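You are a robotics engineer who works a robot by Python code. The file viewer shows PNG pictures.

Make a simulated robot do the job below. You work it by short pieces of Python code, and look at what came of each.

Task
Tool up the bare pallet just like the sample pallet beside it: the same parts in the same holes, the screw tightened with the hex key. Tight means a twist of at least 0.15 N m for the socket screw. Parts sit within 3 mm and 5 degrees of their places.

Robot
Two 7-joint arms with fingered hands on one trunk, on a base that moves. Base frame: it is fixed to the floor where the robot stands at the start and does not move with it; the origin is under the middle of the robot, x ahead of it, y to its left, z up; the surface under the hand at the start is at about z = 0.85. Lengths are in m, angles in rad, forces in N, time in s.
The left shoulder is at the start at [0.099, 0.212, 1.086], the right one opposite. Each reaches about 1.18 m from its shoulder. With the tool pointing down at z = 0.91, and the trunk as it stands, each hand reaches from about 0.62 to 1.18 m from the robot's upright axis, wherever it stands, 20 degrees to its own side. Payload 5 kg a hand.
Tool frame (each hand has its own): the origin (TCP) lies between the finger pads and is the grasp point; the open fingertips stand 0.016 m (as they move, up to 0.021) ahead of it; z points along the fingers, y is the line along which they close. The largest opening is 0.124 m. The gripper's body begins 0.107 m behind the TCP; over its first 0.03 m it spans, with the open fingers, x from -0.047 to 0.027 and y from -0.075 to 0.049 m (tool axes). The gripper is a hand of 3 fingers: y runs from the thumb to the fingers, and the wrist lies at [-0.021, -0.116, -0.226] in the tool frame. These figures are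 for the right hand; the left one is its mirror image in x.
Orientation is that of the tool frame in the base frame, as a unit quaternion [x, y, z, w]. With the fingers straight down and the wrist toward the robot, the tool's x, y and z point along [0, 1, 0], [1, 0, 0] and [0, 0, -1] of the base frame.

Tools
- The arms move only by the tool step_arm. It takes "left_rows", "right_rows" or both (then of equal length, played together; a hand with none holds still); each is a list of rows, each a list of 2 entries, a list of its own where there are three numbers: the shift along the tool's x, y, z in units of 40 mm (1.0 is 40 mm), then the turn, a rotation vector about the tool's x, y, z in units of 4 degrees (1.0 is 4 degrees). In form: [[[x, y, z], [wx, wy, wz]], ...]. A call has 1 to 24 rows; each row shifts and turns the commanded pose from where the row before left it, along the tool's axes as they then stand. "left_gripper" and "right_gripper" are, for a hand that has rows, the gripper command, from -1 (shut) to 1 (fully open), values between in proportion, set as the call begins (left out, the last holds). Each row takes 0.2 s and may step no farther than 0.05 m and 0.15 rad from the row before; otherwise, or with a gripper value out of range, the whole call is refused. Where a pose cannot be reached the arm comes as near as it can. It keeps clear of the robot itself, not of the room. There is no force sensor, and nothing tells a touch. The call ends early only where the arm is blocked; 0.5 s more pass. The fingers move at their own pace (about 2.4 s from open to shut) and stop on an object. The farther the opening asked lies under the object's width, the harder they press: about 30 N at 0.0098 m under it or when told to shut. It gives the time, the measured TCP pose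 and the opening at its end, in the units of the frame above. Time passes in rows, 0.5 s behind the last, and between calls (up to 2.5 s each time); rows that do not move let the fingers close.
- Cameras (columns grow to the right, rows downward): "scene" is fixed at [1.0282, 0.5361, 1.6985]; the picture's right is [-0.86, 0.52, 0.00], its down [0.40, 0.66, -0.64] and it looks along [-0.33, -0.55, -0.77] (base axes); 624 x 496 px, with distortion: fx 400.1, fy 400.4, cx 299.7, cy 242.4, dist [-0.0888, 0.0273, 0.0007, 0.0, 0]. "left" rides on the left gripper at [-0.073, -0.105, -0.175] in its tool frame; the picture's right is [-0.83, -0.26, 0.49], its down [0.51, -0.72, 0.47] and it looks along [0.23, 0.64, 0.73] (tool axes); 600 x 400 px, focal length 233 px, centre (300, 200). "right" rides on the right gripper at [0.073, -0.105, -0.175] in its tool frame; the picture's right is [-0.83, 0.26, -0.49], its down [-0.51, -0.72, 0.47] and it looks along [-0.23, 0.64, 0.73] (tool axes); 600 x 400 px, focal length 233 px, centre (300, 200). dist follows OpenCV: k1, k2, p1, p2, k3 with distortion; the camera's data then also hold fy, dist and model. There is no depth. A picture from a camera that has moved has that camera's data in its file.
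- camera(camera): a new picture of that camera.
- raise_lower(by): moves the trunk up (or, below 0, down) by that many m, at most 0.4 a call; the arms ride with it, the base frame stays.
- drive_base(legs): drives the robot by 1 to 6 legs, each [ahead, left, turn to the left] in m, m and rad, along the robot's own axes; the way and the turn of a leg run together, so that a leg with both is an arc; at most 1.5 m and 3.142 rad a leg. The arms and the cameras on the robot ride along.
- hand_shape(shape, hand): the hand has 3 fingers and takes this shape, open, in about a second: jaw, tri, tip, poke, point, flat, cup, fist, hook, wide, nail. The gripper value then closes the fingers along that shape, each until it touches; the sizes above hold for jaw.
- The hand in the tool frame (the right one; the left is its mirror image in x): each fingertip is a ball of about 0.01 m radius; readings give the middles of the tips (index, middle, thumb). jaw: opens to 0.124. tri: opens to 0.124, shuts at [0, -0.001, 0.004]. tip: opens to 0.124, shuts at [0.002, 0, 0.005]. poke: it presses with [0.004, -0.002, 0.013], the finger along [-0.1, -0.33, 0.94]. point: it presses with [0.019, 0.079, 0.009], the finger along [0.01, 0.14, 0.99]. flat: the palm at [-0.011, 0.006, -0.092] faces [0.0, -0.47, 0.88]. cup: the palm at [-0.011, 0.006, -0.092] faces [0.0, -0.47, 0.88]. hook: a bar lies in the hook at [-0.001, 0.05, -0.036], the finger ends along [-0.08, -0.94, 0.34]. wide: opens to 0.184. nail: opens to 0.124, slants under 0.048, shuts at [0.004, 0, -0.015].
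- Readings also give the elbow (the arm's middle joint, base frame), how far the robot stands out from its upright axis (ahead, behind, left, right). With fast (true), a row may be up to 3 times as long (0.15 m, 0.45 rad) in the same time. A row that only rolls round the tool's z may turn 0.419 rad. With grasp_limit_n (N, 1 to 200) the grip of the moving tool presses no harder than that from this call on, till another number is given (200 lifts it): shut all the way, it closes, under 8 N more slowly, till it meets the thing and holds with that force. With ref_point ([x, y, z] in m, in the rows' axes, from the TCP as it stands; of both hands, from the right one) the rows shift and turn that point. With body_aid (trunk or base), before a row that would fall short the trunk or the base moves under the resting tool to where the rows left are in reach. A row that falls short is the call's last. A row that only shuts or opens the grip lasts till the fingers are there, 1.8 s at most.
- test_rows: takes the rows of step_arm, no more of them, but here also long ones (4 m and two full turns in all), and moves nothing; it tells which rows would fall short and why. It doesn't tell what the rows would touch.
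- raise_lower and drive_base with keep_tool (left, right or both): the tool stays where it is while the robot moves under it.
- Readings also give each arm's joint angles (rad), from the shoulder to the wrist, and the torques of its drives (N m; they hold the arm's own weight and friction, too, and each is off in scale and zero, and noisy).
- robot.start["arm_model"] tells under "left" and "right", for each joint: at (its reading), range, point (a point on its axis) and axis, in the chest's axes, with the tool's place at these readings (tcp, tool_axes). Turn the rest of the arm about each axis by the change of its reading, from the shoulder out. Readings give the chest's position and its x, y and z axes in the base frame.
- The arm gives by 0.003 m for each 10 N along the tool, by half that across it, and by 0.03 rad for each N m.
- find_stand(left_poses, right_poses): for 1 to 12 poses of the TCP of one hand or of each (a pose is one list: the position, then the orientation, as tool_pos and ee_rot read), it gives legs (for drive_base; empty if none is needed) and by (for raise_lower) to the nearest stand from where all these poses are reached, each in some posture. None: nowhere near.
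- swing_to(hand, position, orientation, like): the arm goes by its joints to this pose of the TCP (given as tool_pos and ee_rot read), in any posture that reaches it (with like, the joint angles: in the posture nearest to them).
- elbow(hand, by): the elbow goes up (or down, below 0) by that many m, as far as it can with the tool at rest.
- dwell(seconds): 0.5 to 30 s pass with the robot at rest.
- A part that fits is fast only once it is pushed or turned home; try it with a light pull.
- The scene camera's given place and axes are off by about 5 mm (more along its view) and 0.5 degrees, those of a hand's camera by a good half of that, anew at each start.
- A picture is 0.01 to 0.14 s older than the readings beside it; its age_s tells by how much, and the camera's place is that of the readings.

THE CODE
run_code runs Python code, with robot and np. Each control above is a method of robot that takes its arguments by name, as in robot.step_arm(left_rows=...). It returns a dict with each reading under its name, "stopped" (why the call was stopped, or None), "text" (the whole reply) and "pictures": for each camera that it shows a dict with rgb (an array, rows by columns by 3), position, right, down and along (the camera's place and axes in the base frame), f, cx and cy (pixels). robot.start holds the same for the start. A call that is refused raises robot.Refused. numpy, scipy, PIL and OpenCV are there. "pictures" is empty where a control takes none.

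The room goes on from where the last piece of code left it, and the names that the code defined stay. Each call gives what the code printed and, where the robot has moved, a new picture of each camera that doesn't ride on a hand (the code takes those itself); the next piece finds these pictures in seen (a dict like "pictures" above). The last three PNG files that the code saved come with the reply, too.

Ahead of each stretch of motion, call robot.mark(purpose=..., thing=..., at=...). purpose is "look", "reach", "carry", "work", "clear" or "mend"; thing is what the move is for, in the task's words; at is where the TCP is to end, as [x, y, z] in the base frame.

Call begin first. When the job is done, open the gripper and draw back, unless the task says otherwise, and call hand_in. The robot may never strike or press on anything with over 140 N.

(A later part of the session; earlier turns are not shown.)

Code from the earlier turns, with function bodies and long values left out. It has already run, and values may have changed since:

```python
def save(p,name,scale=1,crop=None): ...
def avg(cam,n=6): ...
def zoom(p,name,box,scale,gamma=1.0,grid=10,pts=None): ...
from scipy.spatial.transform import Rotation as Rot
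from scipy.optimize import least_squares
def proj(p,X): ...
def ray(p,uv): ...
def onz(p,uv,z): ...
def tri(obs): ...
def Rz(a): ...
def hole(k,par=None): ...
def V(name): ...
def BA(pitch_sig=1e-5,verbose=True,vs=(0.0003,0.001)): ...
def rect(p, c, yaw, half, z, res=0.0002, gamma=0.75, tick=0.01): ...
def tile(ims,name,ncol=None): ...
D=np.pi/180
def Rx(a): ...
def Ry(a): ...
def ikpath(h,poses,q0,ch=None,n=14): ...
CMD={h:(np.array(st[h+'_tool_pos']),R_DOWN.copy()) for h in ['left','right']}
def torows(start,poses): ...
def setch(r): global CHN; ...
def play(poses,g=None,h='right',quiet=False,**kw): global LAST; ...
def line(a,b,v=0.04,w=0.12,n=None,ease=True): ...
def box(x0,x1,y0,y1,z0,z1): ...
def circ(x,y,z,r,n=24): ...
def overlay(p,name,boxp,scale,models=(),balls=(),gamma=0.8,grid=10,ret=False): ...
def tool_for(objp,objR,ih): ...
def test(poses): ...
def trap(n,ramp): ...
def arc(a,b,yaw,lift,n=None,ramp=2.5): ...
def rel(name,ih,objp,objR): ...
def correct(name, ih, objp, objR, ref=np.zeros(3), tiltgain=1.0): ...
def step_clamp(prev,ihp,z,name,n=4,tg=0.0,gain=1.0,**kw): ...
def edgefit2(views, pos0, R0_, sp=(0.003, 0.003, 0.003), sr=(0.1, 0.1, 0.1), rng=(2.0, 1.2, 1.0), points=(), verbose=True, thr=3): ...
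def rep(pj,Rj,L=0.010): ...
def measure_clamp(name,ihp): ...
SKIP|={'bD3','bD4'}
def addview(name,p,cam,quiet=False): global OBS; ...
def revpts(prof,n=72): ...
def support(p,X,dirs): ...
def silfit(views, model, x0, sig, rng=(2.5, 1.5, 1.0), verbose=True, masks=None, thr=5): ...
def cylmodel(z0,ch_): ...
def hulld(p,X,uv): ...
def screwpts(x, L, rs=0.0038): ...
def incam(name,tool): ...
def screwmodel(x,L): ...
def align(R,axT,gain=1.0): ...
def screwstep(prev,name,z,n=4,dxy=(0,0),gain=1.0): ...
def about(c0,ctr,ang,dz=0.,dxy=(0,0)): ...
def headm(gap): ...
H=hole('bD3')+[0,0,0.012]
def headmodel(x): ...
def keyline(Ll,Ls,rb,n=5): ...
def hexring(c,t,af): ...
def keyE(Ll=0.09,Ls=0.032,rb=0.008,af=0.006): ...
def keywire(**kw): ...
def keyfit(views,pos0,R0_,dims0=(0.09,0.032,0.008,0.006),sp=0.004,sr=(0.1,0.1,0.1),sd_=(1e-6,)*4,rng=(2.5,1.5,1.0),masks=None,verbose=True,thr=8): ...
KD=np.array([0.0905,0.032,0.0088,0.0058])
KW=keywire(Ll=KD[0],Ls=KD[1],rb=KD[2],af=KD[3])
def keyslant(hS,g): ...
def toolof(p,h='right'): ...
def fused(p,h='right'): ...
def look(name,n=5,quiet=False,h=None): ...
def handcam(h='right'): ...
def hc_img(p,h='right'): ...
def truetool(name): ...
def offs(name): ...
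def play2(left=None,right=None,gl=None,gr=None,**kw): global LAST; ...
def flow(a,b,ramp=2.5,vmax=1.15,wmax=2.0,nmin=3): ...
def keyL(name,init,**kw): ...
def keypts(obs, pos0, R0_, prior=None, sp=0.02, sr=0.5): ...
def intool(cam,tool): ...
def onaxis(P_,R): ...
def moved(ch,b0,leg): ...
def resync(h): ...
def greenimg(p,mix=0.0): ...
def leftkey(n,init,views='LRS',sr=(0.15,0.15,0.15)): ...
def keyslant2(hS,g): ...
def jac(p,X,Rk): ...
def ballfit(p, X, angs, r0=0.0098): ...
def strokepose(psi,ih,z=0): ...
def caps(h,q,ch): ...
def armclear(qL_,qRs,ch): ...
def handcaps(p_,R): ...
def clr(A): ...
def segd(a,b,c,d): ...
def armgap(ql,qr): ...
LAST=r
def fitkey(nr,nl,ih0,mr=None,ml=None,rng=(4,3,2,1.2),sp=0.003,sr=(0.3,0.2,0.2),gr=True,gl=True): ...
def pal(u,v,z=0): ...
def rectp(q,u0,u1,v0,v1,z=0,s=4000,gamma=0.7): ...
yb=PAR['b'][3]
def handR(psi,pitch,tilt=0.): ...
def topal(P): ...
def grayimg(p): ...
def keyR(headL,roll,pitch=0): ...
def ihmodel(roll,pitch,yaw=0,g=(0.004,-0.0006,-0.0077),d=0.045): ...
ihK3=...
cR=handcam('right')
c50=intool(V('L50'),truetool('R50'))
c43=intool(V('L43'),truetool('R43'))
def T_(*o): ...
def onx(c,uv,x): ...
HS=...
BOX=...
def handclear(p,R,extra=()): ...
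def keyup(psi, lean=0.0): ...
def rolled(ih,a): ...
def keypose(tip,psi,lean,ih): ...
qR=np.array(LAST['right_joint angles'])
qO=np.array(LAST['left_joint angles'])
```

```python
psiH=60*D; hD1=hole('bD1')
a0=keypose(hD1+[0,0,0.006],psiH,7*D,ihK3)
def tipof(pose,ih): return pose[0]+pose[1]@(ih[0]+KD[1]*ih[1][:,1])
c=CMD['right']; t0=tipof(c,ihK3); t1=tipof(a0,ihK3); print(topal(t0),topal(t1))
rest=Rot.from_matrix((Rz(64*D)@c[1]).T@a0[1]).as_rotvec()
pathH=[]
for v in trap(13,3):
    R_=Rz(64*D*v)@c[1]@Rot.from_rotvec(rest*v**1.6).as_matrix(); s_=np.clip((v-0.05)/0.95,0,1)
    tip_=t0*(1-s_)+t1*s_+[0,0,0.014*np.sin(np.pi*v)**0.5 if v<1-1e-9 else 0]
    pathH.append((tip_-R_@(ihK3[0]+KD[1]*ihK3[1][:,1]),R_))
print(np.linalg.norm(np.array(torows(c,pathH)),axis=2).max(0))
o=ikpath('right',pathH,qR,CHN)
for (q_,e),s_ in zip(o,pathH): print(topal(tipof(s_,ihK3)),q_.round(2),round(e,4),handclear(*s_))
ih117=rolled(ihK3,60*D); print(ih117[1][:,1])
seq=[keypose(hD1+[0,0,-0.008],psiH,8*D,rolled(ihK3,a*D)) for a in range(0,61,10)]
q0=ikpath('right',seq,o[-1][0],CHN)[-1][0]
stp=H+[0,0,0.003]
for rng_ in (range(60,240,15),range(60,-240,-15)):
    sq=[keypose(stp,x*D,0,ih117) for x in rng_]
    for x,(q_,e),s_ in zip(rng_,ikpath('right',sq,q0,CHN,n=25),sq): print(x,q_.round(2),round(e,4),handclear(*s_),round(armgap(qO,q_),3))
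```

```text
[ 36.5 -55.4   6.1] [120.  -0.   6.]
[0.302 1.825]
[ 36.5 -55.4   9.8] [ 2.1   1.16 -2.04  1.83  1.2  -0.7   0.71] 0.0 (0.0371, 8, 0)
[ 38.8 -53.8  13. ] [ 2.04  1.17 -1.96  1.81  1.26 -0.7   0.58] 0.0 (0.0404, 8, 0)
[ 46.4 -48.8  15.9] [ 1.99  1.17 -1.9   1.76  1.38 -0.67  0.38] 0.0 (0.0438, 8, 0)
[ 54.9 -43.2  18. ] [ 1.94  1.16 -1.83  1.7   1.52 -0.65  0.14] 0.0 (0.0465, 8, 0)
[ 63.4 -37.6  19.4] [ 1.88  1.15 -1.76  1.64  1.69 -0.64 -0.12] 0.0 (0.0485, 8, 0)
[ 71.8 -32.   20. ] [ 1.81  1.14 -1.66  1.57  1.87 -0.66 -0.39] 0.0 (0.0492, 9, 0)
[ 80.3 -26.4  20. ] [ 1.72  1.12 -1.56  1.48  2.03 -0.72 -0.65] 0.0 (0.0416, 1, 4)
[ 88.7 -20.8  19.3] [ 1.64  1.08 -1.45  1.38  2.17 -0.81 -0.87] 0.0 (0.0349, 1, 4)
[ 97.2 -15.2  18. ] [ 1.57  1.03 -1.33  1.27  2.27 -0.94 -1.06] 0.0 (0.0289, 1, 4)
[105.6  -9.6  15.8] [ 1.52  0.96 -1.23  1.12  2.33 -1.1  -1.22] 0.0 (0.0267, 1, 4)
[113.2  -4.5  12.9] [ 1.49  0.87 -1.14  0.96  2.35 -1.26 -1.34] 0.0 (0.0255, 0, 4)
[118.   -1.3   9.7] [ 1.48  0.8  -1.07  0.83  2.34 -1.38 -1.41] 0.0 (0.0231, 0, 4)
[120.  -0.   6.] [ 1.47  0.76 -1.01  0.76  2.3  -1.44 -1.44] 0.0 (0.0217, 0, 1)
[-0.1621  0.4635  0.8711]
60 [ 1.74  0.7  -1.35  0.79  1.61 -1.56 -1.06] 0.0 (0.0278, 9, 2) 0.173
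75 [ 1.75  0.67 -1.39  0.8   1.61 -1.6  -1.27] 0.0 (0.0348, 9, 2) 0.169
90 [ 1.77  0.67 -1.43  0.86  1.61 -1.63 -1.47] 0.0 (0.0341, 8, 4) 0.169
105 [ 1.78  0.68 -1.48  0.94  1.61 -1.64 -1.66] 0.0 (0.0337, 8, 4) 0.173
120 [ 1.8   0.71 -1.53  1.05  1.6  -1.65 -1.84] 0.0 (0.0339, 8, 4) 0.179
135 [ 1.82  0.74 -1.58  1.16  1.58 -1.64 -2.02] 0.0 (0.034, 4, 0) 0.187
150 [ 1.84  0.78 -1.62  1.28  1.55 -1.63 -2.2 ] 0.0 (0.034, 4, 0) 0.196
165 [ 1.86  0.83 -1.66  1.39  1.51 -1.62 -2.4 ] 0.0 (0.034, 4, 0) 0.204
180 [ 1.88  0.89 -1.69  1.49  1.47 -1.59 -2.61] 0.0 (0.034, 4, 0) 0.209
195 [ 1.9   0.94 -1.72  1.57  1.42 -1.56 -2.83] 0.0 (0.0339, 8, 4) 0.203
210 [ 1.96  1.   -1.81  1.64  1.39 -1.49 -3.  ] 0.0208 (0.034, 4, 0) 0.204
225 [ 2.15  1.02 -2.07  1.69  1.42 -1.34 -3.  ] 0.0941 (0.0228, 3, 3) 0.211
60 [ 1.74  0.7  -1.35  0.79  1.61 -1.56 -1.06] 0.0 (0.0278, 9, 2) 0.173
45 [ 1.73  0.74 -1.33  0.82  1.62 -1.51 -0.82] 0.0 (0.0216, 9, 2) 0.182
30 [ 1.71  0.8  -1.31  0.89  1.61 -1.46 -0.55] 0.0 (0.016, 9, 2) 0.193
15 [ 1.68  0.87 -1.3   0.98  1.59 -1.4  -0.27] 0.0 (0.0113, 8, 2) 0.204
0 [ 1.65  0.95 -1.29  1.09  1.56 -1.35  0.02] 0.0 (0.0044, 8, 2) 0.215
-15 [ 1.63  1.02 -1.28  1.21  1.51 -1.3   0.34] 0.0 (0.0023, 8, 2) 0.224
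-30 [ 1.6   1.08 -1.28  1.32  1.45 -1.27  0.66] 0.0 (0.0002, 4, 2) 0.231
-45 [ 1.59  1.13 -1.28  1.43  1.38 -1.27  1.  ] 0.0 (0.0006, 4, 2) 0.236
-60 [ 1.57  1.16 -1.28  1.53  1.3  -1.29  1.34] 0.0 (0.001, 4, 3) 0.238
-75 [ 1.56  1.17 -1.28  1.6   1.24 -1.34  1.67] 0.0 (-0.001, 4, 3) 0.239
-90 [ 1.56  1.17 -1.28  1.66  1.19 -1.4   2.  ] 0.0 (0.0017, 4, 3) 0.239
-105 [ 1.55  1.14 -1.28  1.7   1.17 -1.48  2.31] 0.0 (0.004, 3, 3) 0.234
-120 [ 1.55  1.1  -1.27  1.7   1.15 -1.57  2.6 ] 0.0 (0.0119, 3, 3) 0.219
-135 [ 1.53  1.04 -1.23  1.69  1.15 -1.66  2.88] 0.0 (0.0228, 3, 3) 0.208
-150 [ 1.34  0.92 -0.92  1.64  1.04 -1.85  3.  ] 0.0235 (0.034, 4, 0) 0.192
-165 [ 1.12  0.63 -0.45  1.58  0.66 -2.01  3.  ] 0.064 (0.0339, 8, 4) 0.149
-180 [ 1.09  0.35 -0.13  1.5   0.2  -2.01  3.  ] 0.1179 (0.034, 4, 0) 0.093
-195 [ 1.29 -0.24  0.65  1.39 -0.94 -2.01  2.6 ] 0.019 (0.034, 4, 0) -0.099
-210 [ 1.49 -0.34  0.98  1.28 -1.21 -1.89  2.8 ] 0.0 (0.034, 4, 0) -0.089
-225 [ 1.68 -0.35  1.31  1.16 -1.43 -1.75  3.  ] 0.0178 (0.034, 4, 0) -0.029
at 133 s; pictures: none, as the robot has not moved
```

```python
robot.mark(purpose='carry',thing='hex key',at=[float(x) for x in a0[0]])
r=play(pathH)
p=look('R51'); pl=look('L51'); BA(vs=(0.0008,0.002),verbose=False); offs('R51')
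def kshow(nr,nl,kp,kR,ctr,name='o.png',models=(),sr=9,sl=11,hw=(50,40)):
    ims=[]
    for n_,s_,h_ in ((nr,sr,hw[0]),(nl,sl,hw[1])):
        u=proj(V(n_),np.array([ctr]))[0].astype(int); ims.append(overlay(V(n_),'',[u[0]-h_,u[1]-h_+10,u[0]+h_,u[1]+h_-15],s_,models=([(KW,kp,kR)] if kp is not None else [])+list(models),gamma=0.6,ret=True))
    tile(ims,name)
tp,tR=truetool('R51'); kshow('R51','L51',tp+tR@ihK3[0],tR@ihK3[1],hD1+[0,0,0.018])
save(p,'r.png',2); save(pl,'l.png',2)
```

```text
t 135.7 pos [ 0.8408 -0.4156  0.9071] err mm [ 0.1  2.  -1. ] rot err [-0.0045  0.0007  0.0037] w 0.0002
  q [1.576, 0.799, -1.316, 0.771, 2.531, -1.379, -1.504] tau [42.97, 9.86, 15.95, 2.77, 1.78, -0.36, -0.06] tips [[0.008, 0.0087, -0.0152], [-0.0127, -0.004, -0.0687], [0.0028, -0.0113, -0.0154]]
R51 9 bA1 bA2 bB1 bB2 bB3 bC1 bC2 bC3 bD2 r 0.004
L51 10 bA1 bA2 bB1 bB2 bB3 bC1 bC2 bC3 bC4 bD2 r 0.0037
true-cmd mm [-0.31  0.93  0.1 ] [-0.0043  0.0015  0.0024] true [ 0.8404 -0.4167  0.9082]
at 136 s; pictures: scene, o.png, r.png, l.png
```

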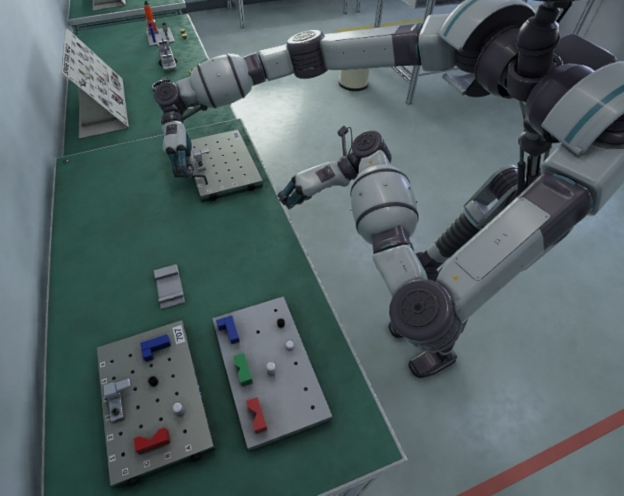

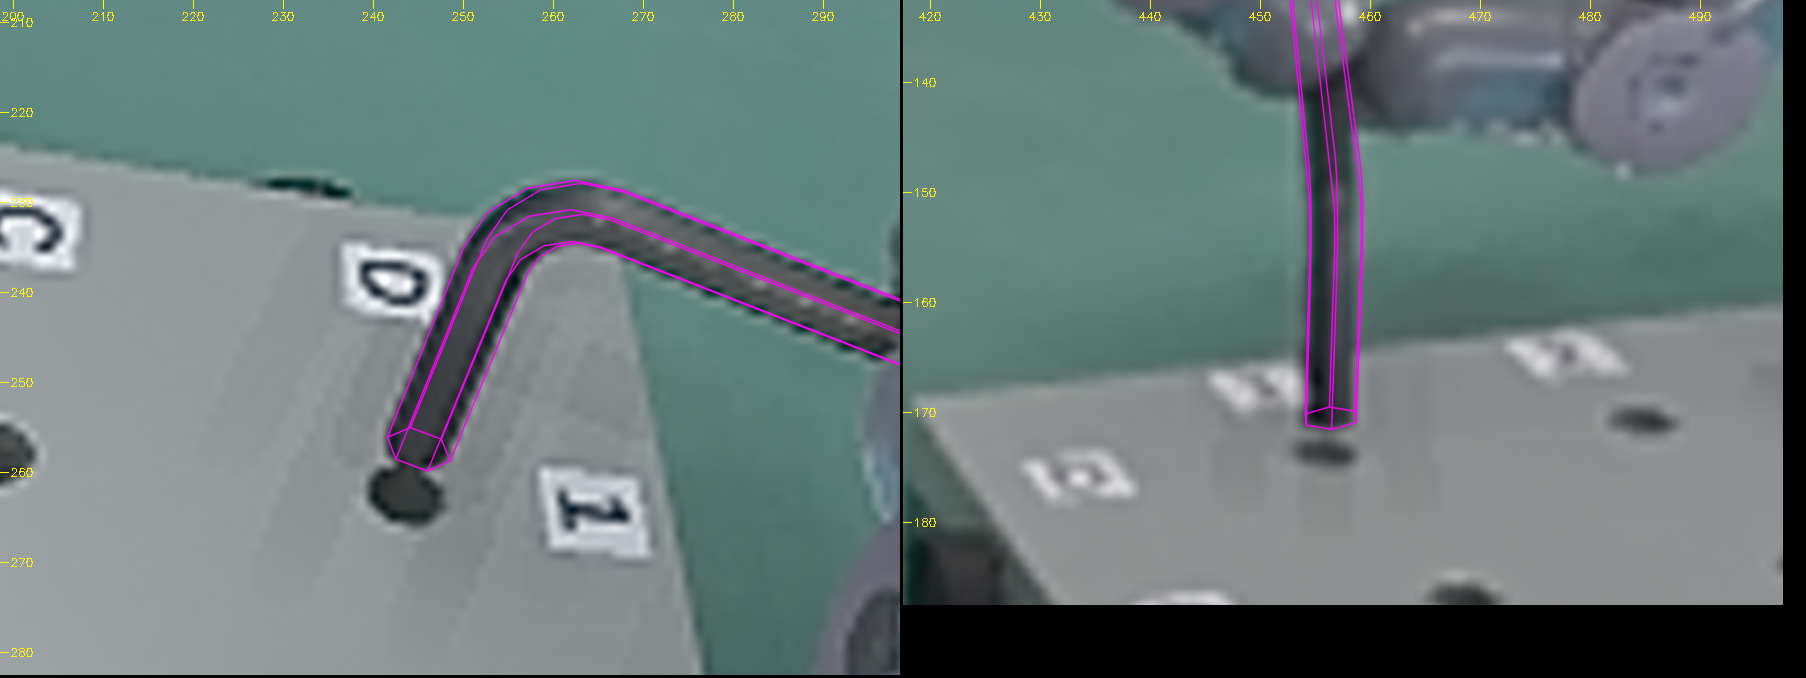

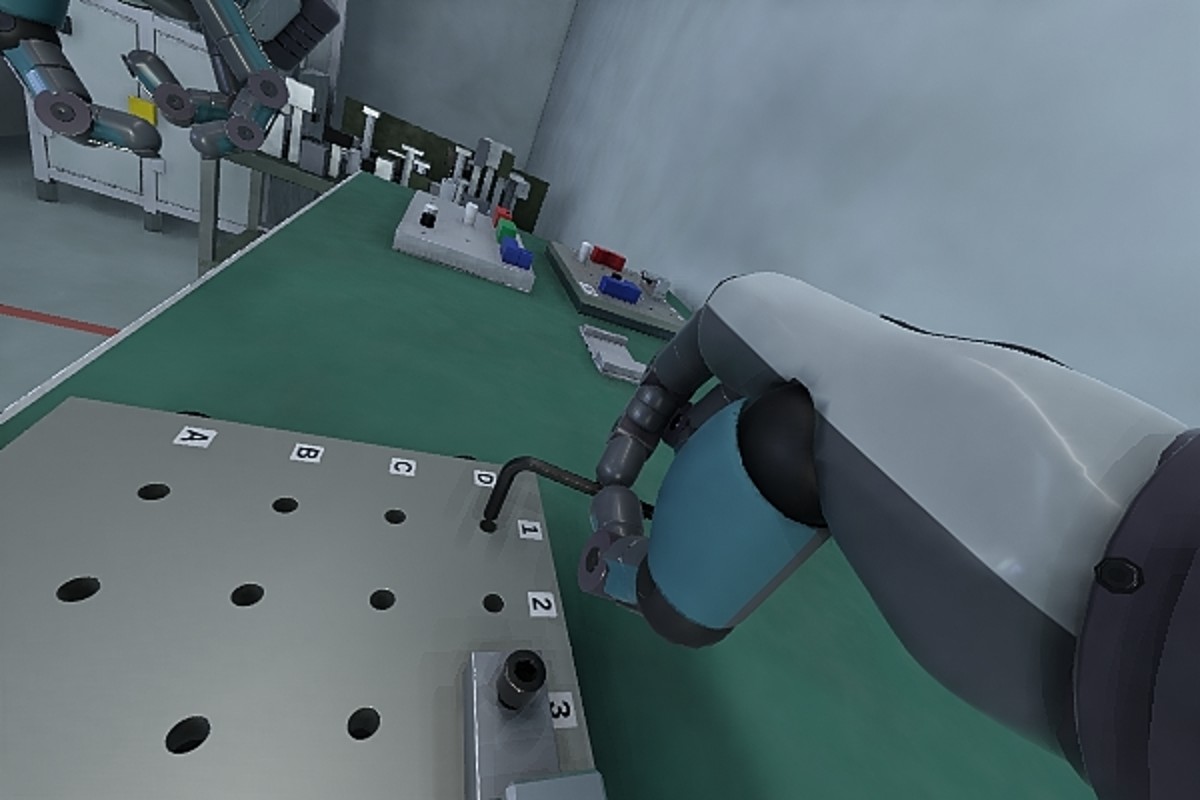

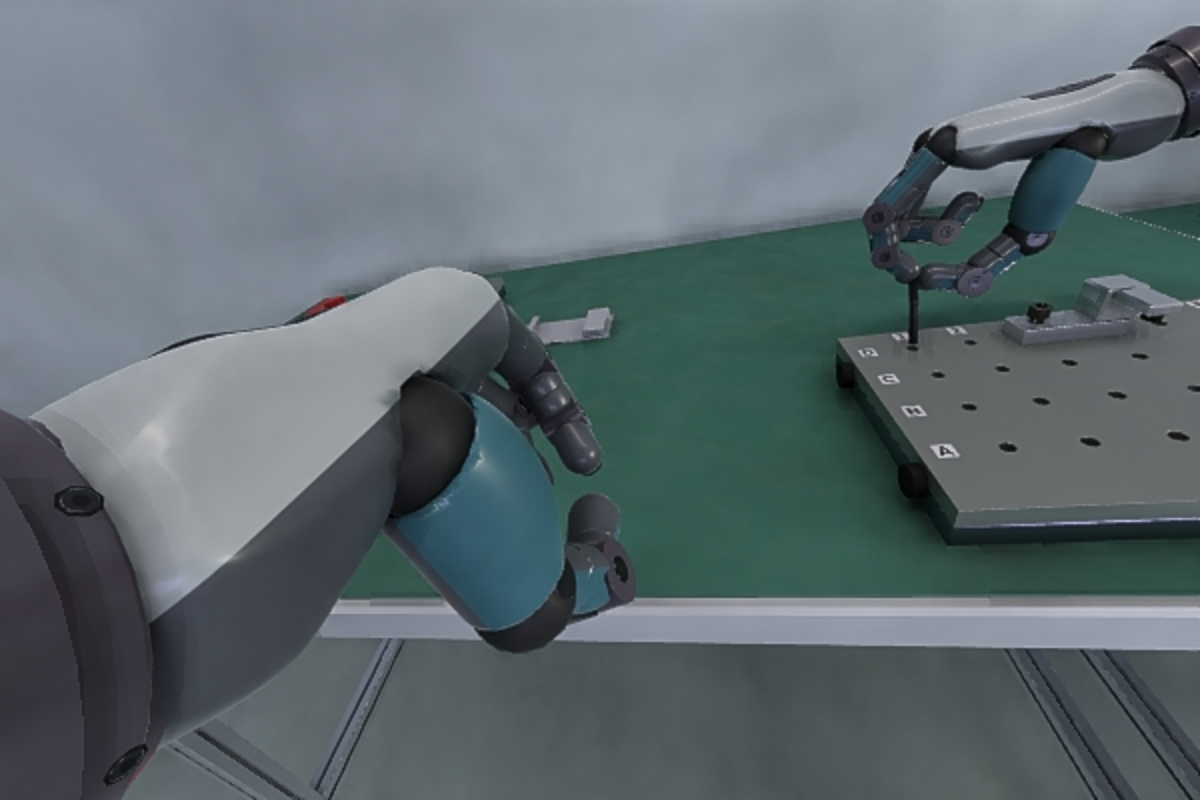

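```python
ihK4,kp,kR=fitkey('R51','L51',ihK3,lambda q,c:c[:,0]<0.033,lambda q,c:(c[:,1]>0.004)&(c[:,0]<0.002),rng=(2,1.2),sp=0.002,sr=(0.1,0.05,0.05),gr=False,gl=False)
print('tip',topal(kp+KD[1]*kR[:,1]),'corner',topal(kp),'L slope',np.degrees(np.arcsin(kR[2,0])))
pR=avg('right',12); q=V('R51'); q['rgb']=pR['rgb']
ztop=H[2]+0.0121
im=rect(q,H,yb,0.010,ztop,res=0.000025,gamma=0.45,tick=0); im=np.clip((im.astype(float)-20)*1.8,0,255).astype(np.uint8)
tile([im,overlay(q,'',[240,310,290,365],14,gamma=0.5,ret=True)],'h.png')
zoom(V('L51'),'z.png',[425,60,555,180],9,0.6)
```

```text
d mm [-0.15  0.09  0.58] deg [-0.4   1.57  0.44] dims [90.5 32.   8.8  5.8] sd [0.24 0.3  0.34] [0.96 1.4  0.68] [(59, 0.2), (33, 0.21)]
ih [48.3 -1.3  2.1] L [-0.979  0.002 -0.206] S [-0.174 -0.541  0.823] at45 [ 4.2 -1.2 -7.2] tip [ 42.7 -18.6  28.4]
tip [119.2  -1.1   6. ] corner [120.9  -5.1  37.7] L slope -0.18041525454712473
at 136 s; pictures: h.png, z.png
```

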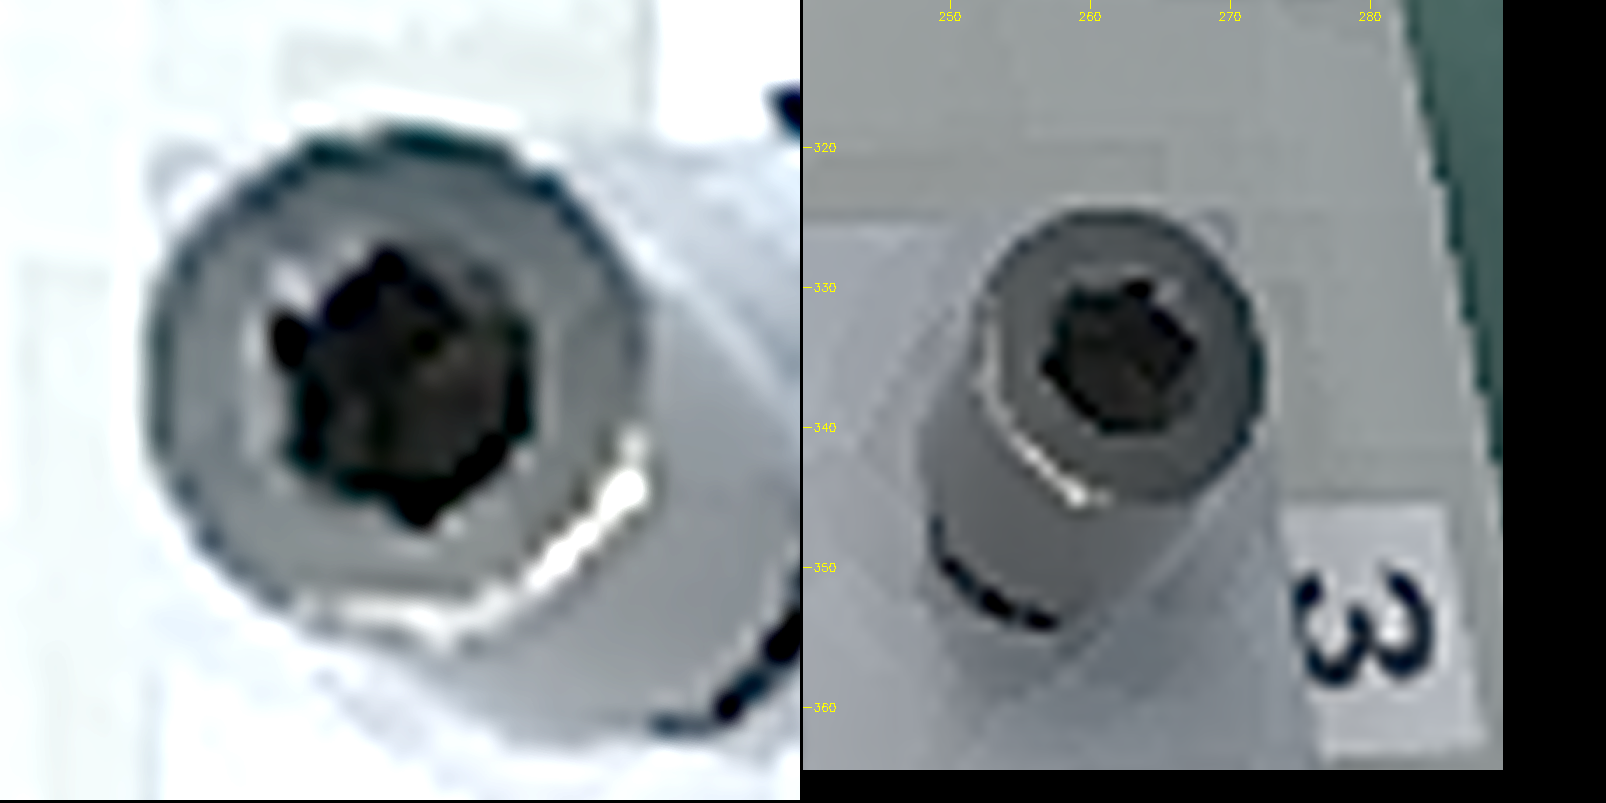

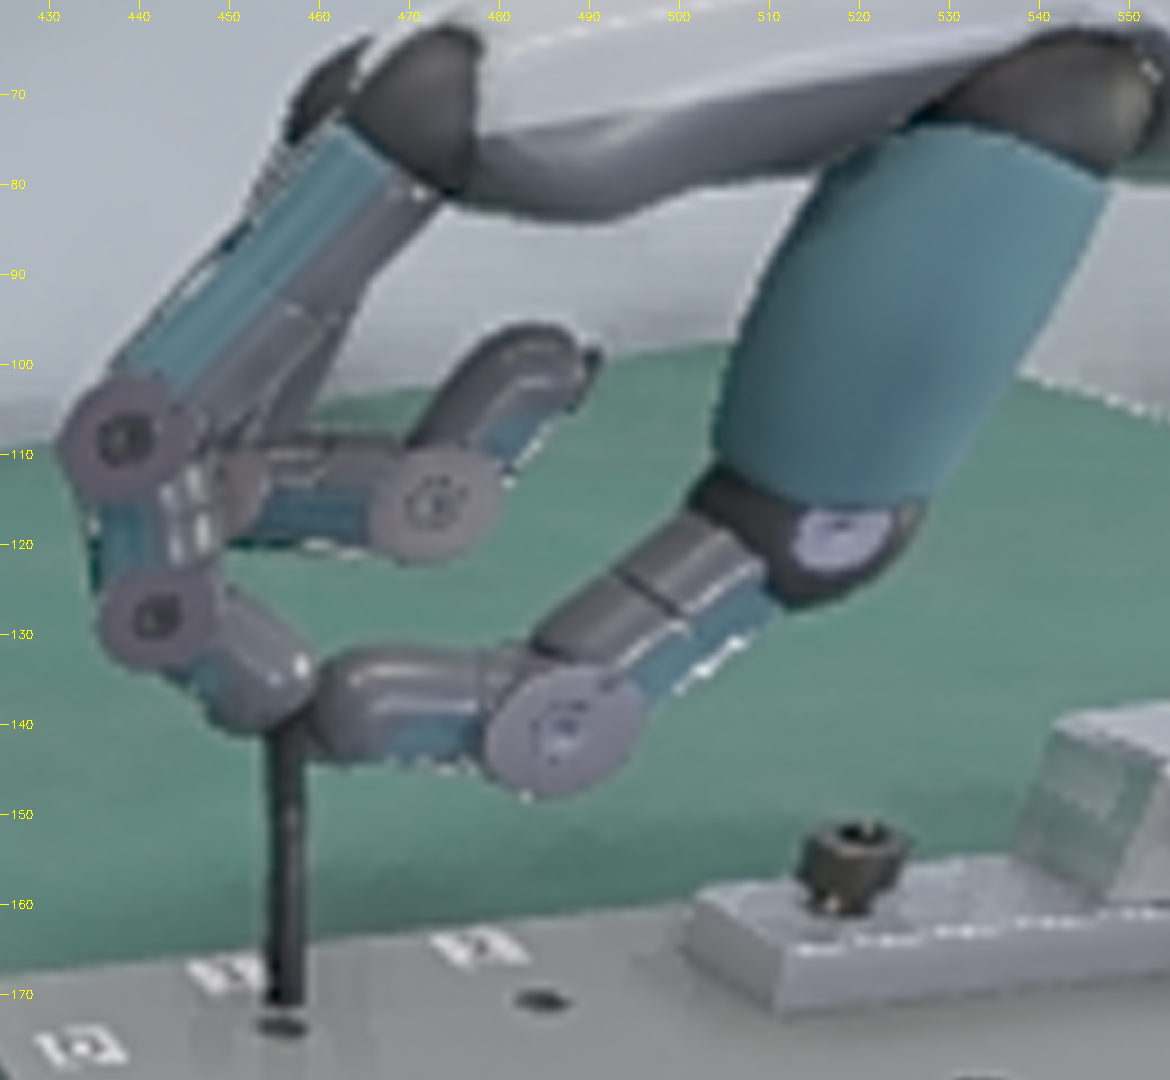

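```python
c51=intool(V('L51'),truetool('R51'))
a=T_((c51,(442,128.3)),(c50,(448,156)))
b=T_((c51,(438.2,108.3)),(c50,(441.5,135)))
m_=T_((c51,(472.7,115.3)),(c50,(482.3,138.5)))
t_=T_((c51,(487,140.5)),(c50,(485.3,170.3)),(cR,(295.8,278.5)))
for x in (0.014,0.018,0.022): onx(c51,(442,128.3),x); onx(c51,(442,133.6),x)
for x in (-0.002,-0.005): onx(c43,(329.5,152),x)
def hexfit(q,ctr,ztop,a0=3*D,af=0.0062,verbose=True):
    A=np.asarray(q['rgb'],float).mean(2); u=proj(q,np.array([[ctr[0],ctr[1],ztop]]))[0]
    X,Y=np.meshgrid(np.arange(int(u[0])-12,int(u[0])+14),np.arange(int(u[1])-12,int(u[1])+14)); uv=np.c_[X.ravel(),Y.ravel()].astype(float)
    P_=onz(q,uv,ztop)[:,:2]-ctr[:2]; sel=np.linalg.norm(P_,axis=1)<0.0050; uv=uv[sel]; I=A[uv[:,1].astype(int),uv[:,0].astype(int)]
    sub=np.array([[i,j] for i in (-.33,0,.33) for j in (-.33,0,.33)]); PP=np.stack([onz(q,uv+s_,ztop)[:,:2]-ctr[:2] for s_ in sub])
    def model(x):
        d=PP-x[:2]*1e-3; ang=yb+x[2]+np.pi/6+np.arange(6)*np.pi/3; s_=(d[...,None,0]*np.cos(ang)+d[...,None,1]*np.sin(ang)).max(-1)-x[3]*5e-4
        w=(1/(1+np.exp(-s_/1.2e-4))).mean(0); d=d.mean(0)*200
        B=np.c_[w,1-w,w*d[:,0],w*d[:,1],(1-w)*d[:,0],(1-w)*d[:,1]]; return B@np.linalg.lstsq(B,I,rcond=None)[0]-I
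    s_=min((least_squares(model,[0,0,a_,af*1000],loss='soft_l1',f_scale=4) for a_ in (a0,a0+0.35,a0-0.35)),key=lambda z:z.cost); x=s_.x
    sd=np.sqrt(np.diag(np.linalg.pinv(s_.jac.T@s_.jac)))*np.std(s_.fun)
    if verbose: print('hex centre mm (pallet u,v)',(Rz(yb)[:2,:2].T@x[:2]*[1,-1]).round(2),'corner angle',round((x[2]/D+30)%60-30,1),'+-',round(sd[2]/D,1),'AF',round(x[3],2),'rms',np.std(s_.fun).round(1))
    return x
xh=hexfit(q,H,ztop)
```

```text
[ 14.3  28.8 -17. ] [array([ 0.16, -0.61]), array([-0.1 ,  0.69])]
[ 16.4  49.8 -40.8] [array([ 0.18, -0.61]), array([-0.06,  0.65])]
[ -3.1  -1.7 -47.6] [array([ 0.11, -0.33]), array([-0.06,  0.42])]
[ 10.5 -37.  -23.2] [array([0.17, 0.03]), array([-0.18,  0.21]), array([ 0.42, -0.22])]
[ 14.   28.5 -16.1]
[14.  24.1 -9.1]
[ 18.   29.1 -16.5]
[18.  24.7 -9.5]
[ 22.   29.7 -16.8]
[22.  25.4 -9.9]
[ -2.   30.  -16.8]
[ -5.   26.1 -19. ]
hex centre mm (pallet u,v) [0.29 0.19] corner angle 6.9 +- 3.8 AF 6.23 rms 5.4
at 136 s; pictures: none, as the robot has not moved
```

```python
HS[3]=[0.014,0.029,-0.0168,.0087]; HS[4]=[-0.002,0.029,-0.0168,.0087]; HS[5]=[0.016,0.05,-0.041,.0105]; HS[0]=[0.0105,-0.037,-0.0232,.0115]
ydir=np.array([np.cos(psiH),np.sin(psiH),0])
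def keycmd(name,ih,tip,psi,lean):
    K=keyup(psi,lean); return correct(name,ih,np.asarray(tip)-KD[1]*K[:,1],K,ref=np.array([0,KD[1],0]))
t_=hD1+ydir*0.0004+[0,0,0.0015]
c1=keycmd('R51',ihK4,t_,psiH,7*D); print(c1[0]-CMD['right'][0])
robot.mark(purpose='work',thing='hex key',at=[float(x) for x in c1[0]+[0,0,-0.01]])
r=play(line(CMD['right'],c1,n=2))
def kcheck(n,ih,ref,mL=lambda q,c:(c[:,1]>0.004)&(c[:,0]<0.002),hide=1,rng=(2,1.2),show=True,**kw):
    nr,nl='R%d'%n,'L%d'%n; look(nr,quiet=True); look(nl,quiet=True); BA(vs=(0.0008,0.002),verbose=False); offs(nr)
    ih,kp,kR=fitkey(nr,nl,ih,lambda q,c:(c[:,0]<0.033)&(c[:,1]<hide),lambda q,c:mL(q,c)&(c[:,1]<hide),rng=rng,sp=0.0015,sr=(0.15,0.04,0.04),gr=False,gl=False)
    tip=kp+KD[1]*kR[:,1]; psi=np.arctan2(kR[1,0],kR[0,0])+np.pi/2; S_=Rz(psi).T@kR[:,1]
    print('tip-ref (u,v,z)',(topal(tip)-topal(ref)).round(1),'psi %.1f lean %.1f pitch %.1f roll-in-hand %.1f'%(psi/D,np.degrees(np.arcsin(-S_[0])),np.degrees(np.arcsin(kR[2,0])),np.degrees(np.arctan2(ih[1][2,1],-ih[1][1,1]*np.hypot(ih[1][0,0],ih[1][1,0])))))
    if show: kshow(nr,nl,kp,kR,np.asarray(ref)+[0,0,0.012],**kw)
    return ih,kp,kR
SKIP.add('bD1') if isinstance(SKIP,set) else SKIP.append('bD1')
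ihK4,kp,kR=kcheck(52,ihK4,hD1,hide=0.029)
```

```text
[ 0.001   0.0001 -0.0042]
t 136.6 pos [ 0.8398 -0.4162  0.9022] err mm [-1.9  1.3 -1.7] rot err [-0.0021 -0.0009 -0.0014] w 0.0002
  q [1.559, 0.77, -1.264, 0.721, 2.503, -1.428, -1.529] tau [44.75, 10.69, 14.86, 3.39, 1.64, -0.36, 0.0] tips [[0.008, 0.0087, -0.0152], [-0.0127, -0.004, -0.0687], [0.0028, -0.0113, -0.0154]]
true-cmd mm [-0.25  0.5  -0.5 ] [-0.0009  0.0009 -0.001 ] true [ 0.8414 -0.417   0.9034]
 d mm [-0.1   0.11  0.06] deg [ 0.1   0.1  -0.33] dims [90.5 32.   8.8  5.8] sd [0.24 0.34 0.41] [1.15 1.32 0.71] [(58, 0.21), (28, 0.27)]
ih [48.3 -1.3  2.2] L [-0.977  0.003 -0.212] S [-0.18  -0.54   0.822] at45 [ 4.4 -1.2 -7.3] tip [ 42.6 -18.6  28.6]
tip-ref (u,v,z) [ 0.4 -0.3  0.8] psi 59.7 lean 6.7 pitch 0.3 roll-in-hand 57.3
at 137 s; pictures: scene, o.png
```

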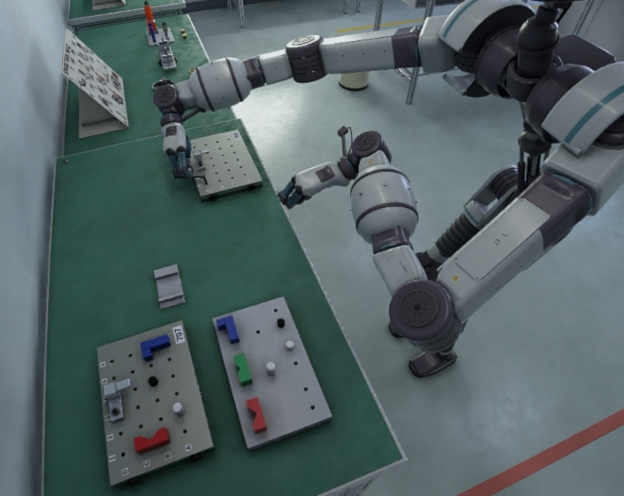

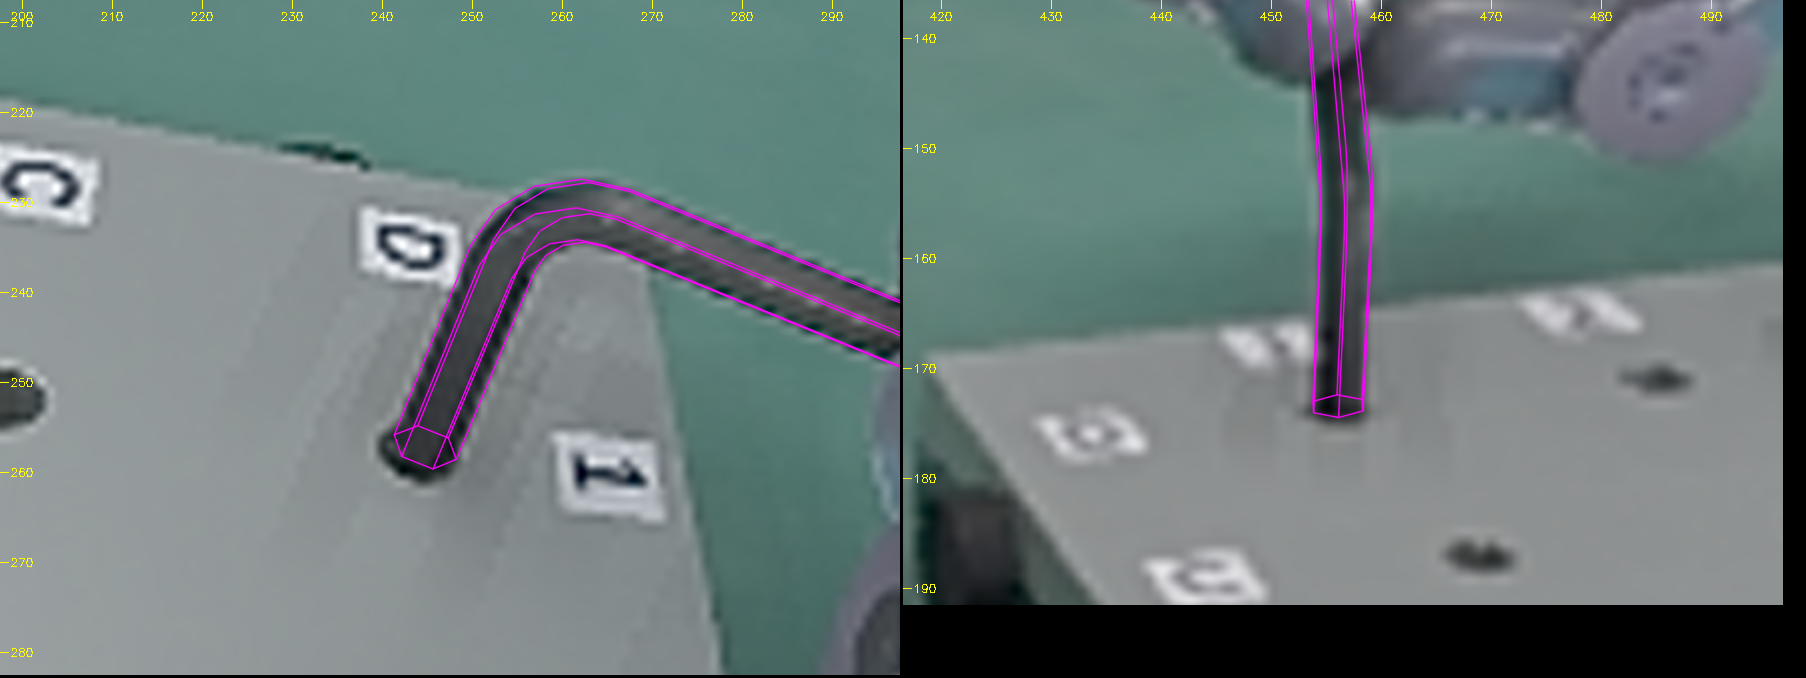

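```python
c=CMD['right']; Sd=kR[:,1].copy(); sh=Rz(yb)@[-0.0003,0,0]
r=play([(c[0]+sh*k+Sd*d,c[1]) for d,k in ((0.0008,1),(0.0025,1),(0.005,1),(0.0075,1),(0.0088,1))])
ihK5,kp,kR=kcheck(53,ihK4,hD1,hide=0.021)
```

```text
t 137.8 pos [ 0.8399 -0.4185  0.8942] err mm [-1.  -0.1 -1. ] rot err [-0.0021 -0.0009 -0.0014] w 0.0002
  q [1.55, 0.761, -1.26, 0.702, 2.501, -1.433, -1.543] tau [44.64, 11.17, 14.83, 3.98, 1.68, -0.26, 0.04] tips [[0.008, 0.0087, -0.0152], [-0.0127, -0.004, -0.0687], [0.0028, -0.0113, -0.0154]]
true-cmd mm [-0.55  0.04  0.02] [-0.0009  0.0006 -0.0012] true [ 0.8403 -0.4183  0.8952]
 d mm [-0.05  0.01  0.58] deg [-0.94 -0.14  0.14] dims [90.5 32.   8.8  5.8] sd [0.26 0.37 0.52] [1.98 1.58 0.98] [(48, 0.19), (17, 0.23)]
ih [48.3 -0.8  2.6] L [-0.978  0.004 -0.208] S [-0.176 -0.553  0.814] at45 [ 4.3 -0.7 -6.8] tip [ 42.7 -18.5  28.6]
tip-ref (u,v,z) [-0.5  1.1 -7.4] psi 59.8 lean 7.6 pitch 0.1 roll-in-hand 56.4
at 138 s; pictures: scene, o.png
```

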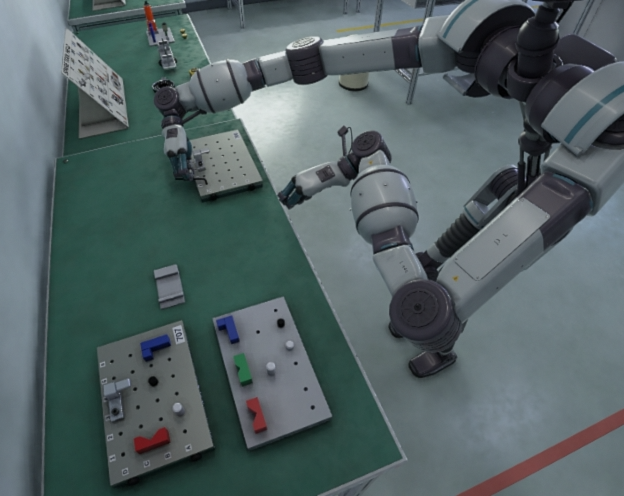

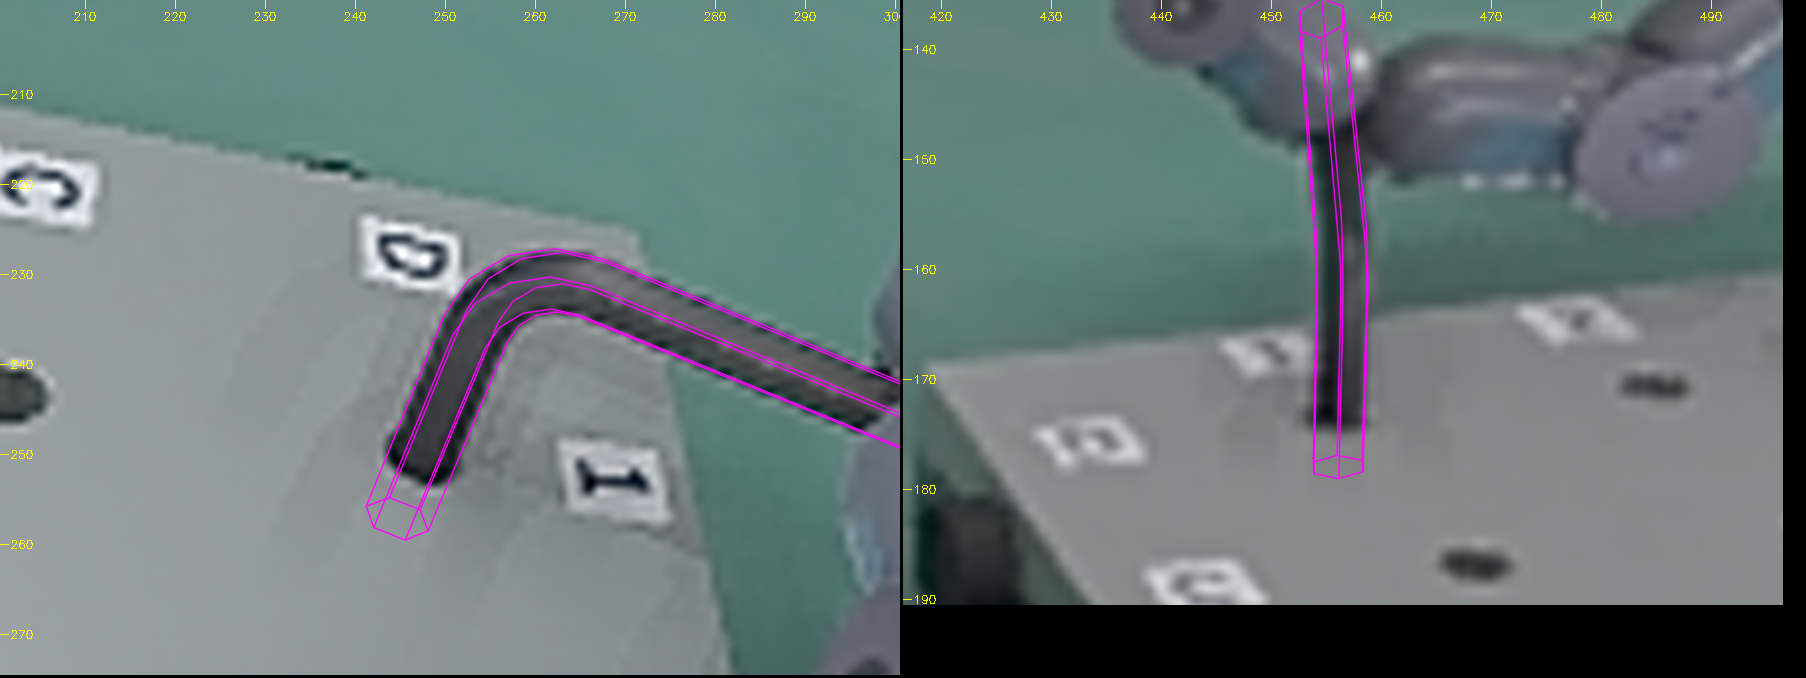

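```python
def rollpath(name,ih,a1,lean0,lean1,tip0,tip1,n,psi=None):
    psi=psiH if psi is None else psi; out=[]
    for v in trap(n,1.5):
        out.append(keycmd(name,rolled(ih,a1*v),tip0*(1-v)+tip1*v,psi,lean0+(lean1-lean0)*min(1,2.5*v)))
    return out
tip0=kp+KD[1]*kR[:,1]; tip1=hD1-ydir*0.0009+[0,0,-0.009]
pth=rollpath('R53',ihK5,20*D,7.6*D,10.5*D,tip0,tip1,6)
print([handclear(*s_) for s_ in pth])
r=play(pth)
ihK6,kp,kR=kcheck(54,rolled(ihK5,20*D),hD1,hide=0.020,rng=(4,3,2,1.2))
```

```text
[(0.014, 0, 0), (0.0174, 0, 0), (0.0203, 0, 0), (0.0215, 9, 0), (0.0221, 9, 0), (0.0224, 9, 0)]
t 139.3 pos [ 0.8404 -0.418   0.8918] err mm [-0.2  1.1 -0.5] rot err [-0.0053  0.003  -0.0018] w 0.0002
  q [1.684, 0.768, -1.428, 0.85, 2.192, -1.346, -1.267] tau [44.51, 7.84, 15.8, 2.37, 1.23, -0.36, -0.04] tips [[0.008, 0.0087, -0.0152], [-0.0127, -0.004, -0.0687], [0.0028, -0.0113, -0.0154]]
true-cmd mm [-0.02  0.18 -0.19] [-0.0018  0.0026 -0.002 ] true [ 0.8406 -0.419   0.8921]
 d mm [ 0.25 -0.82  0.26] deg [-1.46  0.26  1.86] dims [90.5 32.   8.8  5.8] sd [0.33 0.5  0.39] [1.63 1.11 1.27] [(48, 0.15), (18, 0.15)]
ih [48.2 -0.4  1.8] L [-0.984 -0.008 -0.179] S [-0.17 -0.26  0.95] at45 [ 4.  -0.8 -6.3] tip [42.8 -8.7 32.2]
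tip-ref (u,v,z) [-0.8  0.7 -8.1] psi 59.3 lean 12.1 pitch -1.9 roll-in-hand 74.9
at 139 s; pictures: scene, o.png
```

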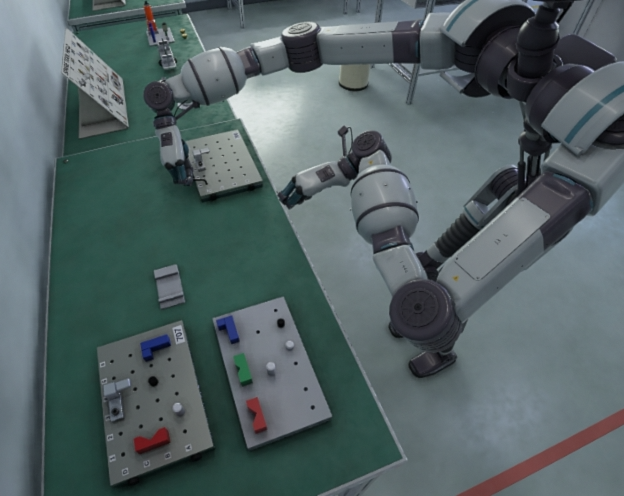

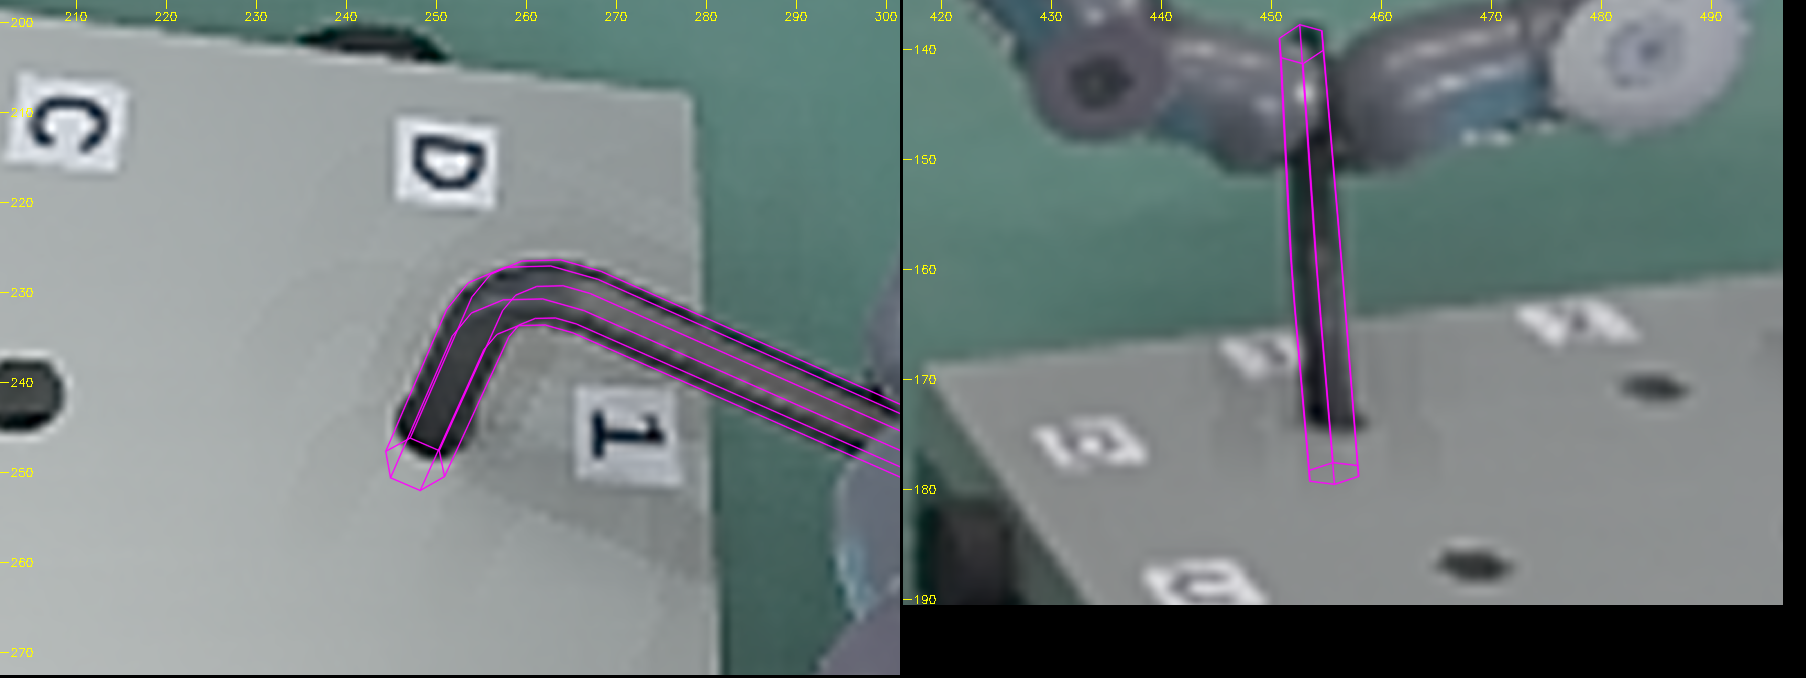

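```python
def rollonly(ih,a,n):
    c=CMD['right']; ax=c[1]@ih[1][:,0]; ctr=c[0]+c[1]@(ih[0]+0.045*ih[1][:,0]); out=[]
    for v in trap(n,1.5):
        Q=Rot.from_rotvec(-ax*a*v).as_matrix(); out.append((ctr+Q@(c[0]-ctr),Q@c[1]))
    return out
ihm=rolled(ihK5,18.5*D)
pth=rollonly(ihm,27*D,6)
print((pth[-1][1]@rolled(ihm,27*D)[1][:,1]).round(3),(CMD['right'][1]@ihm[1][:,1]).round(3),handclear(*pth[-1]))
assert np.linalg.norm(pth[-1][1]@rolled(ihm,27*D)[1][:,1]-CMD['right'][1]@ihm[1][:,1])<0.01
r=play(pth)
ihK6,kp,kR=kcheck(55,rolled(ihm,27*D),hD1,hide=0.020,rng=(4,3,2,1.2))
```

```text
[-0.104 -0.179 -0.978] [-0.104 -0.179 -0.978] (0.0196, 3, 0)
t 140.9 pos [ 0.8384 -0.4215  0.8928] err mm [-0.4  0.7  0.2] rot err [-0.0037 -0.0013 -0.0034] w 0.0002
  q [1.826, 0.675, -1.646, 0.901, 1.878, -1.395, -0.976] tau [48.51, 3.54, 16.72, 0.34, 0.65, -0.03, -0.18] tips [[0.008, 0.0087, -0.0152], [-0.0127, -0.004, -0.0687], [0.0013, -0.0121, -0.0158]]
true-cmd mm [ 0.02  0.67 -0.08] [-0.0016 -0.0019 -0.0027] true [ 0.8389 -0.4215  0.8925]
 d mm [ 0.44  1.78 -3.75] deg [ 8.31 -4.38  3.88] dims [90.5 32.   8.8  5.8] sd [0.83 2.22 0.67] [1.8  0.87 2.78] [(44, 0.51), (18, 0.23)]
ih [47.4 -4.1  4.9] L [-0.982  0.096 -0.164] S [-0.123  0.342  0.932] at45 [ 3.2  0.2 -2.5] tip [43.4  6.8 34.7]
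tip-ref (u,v,z) [ -1.7  -0.3 -10.6] psi 63.7 lean 3.5 pitch -4.3 roll-in-hand 109.9
at 141 s; pictures: scene, o.png
```

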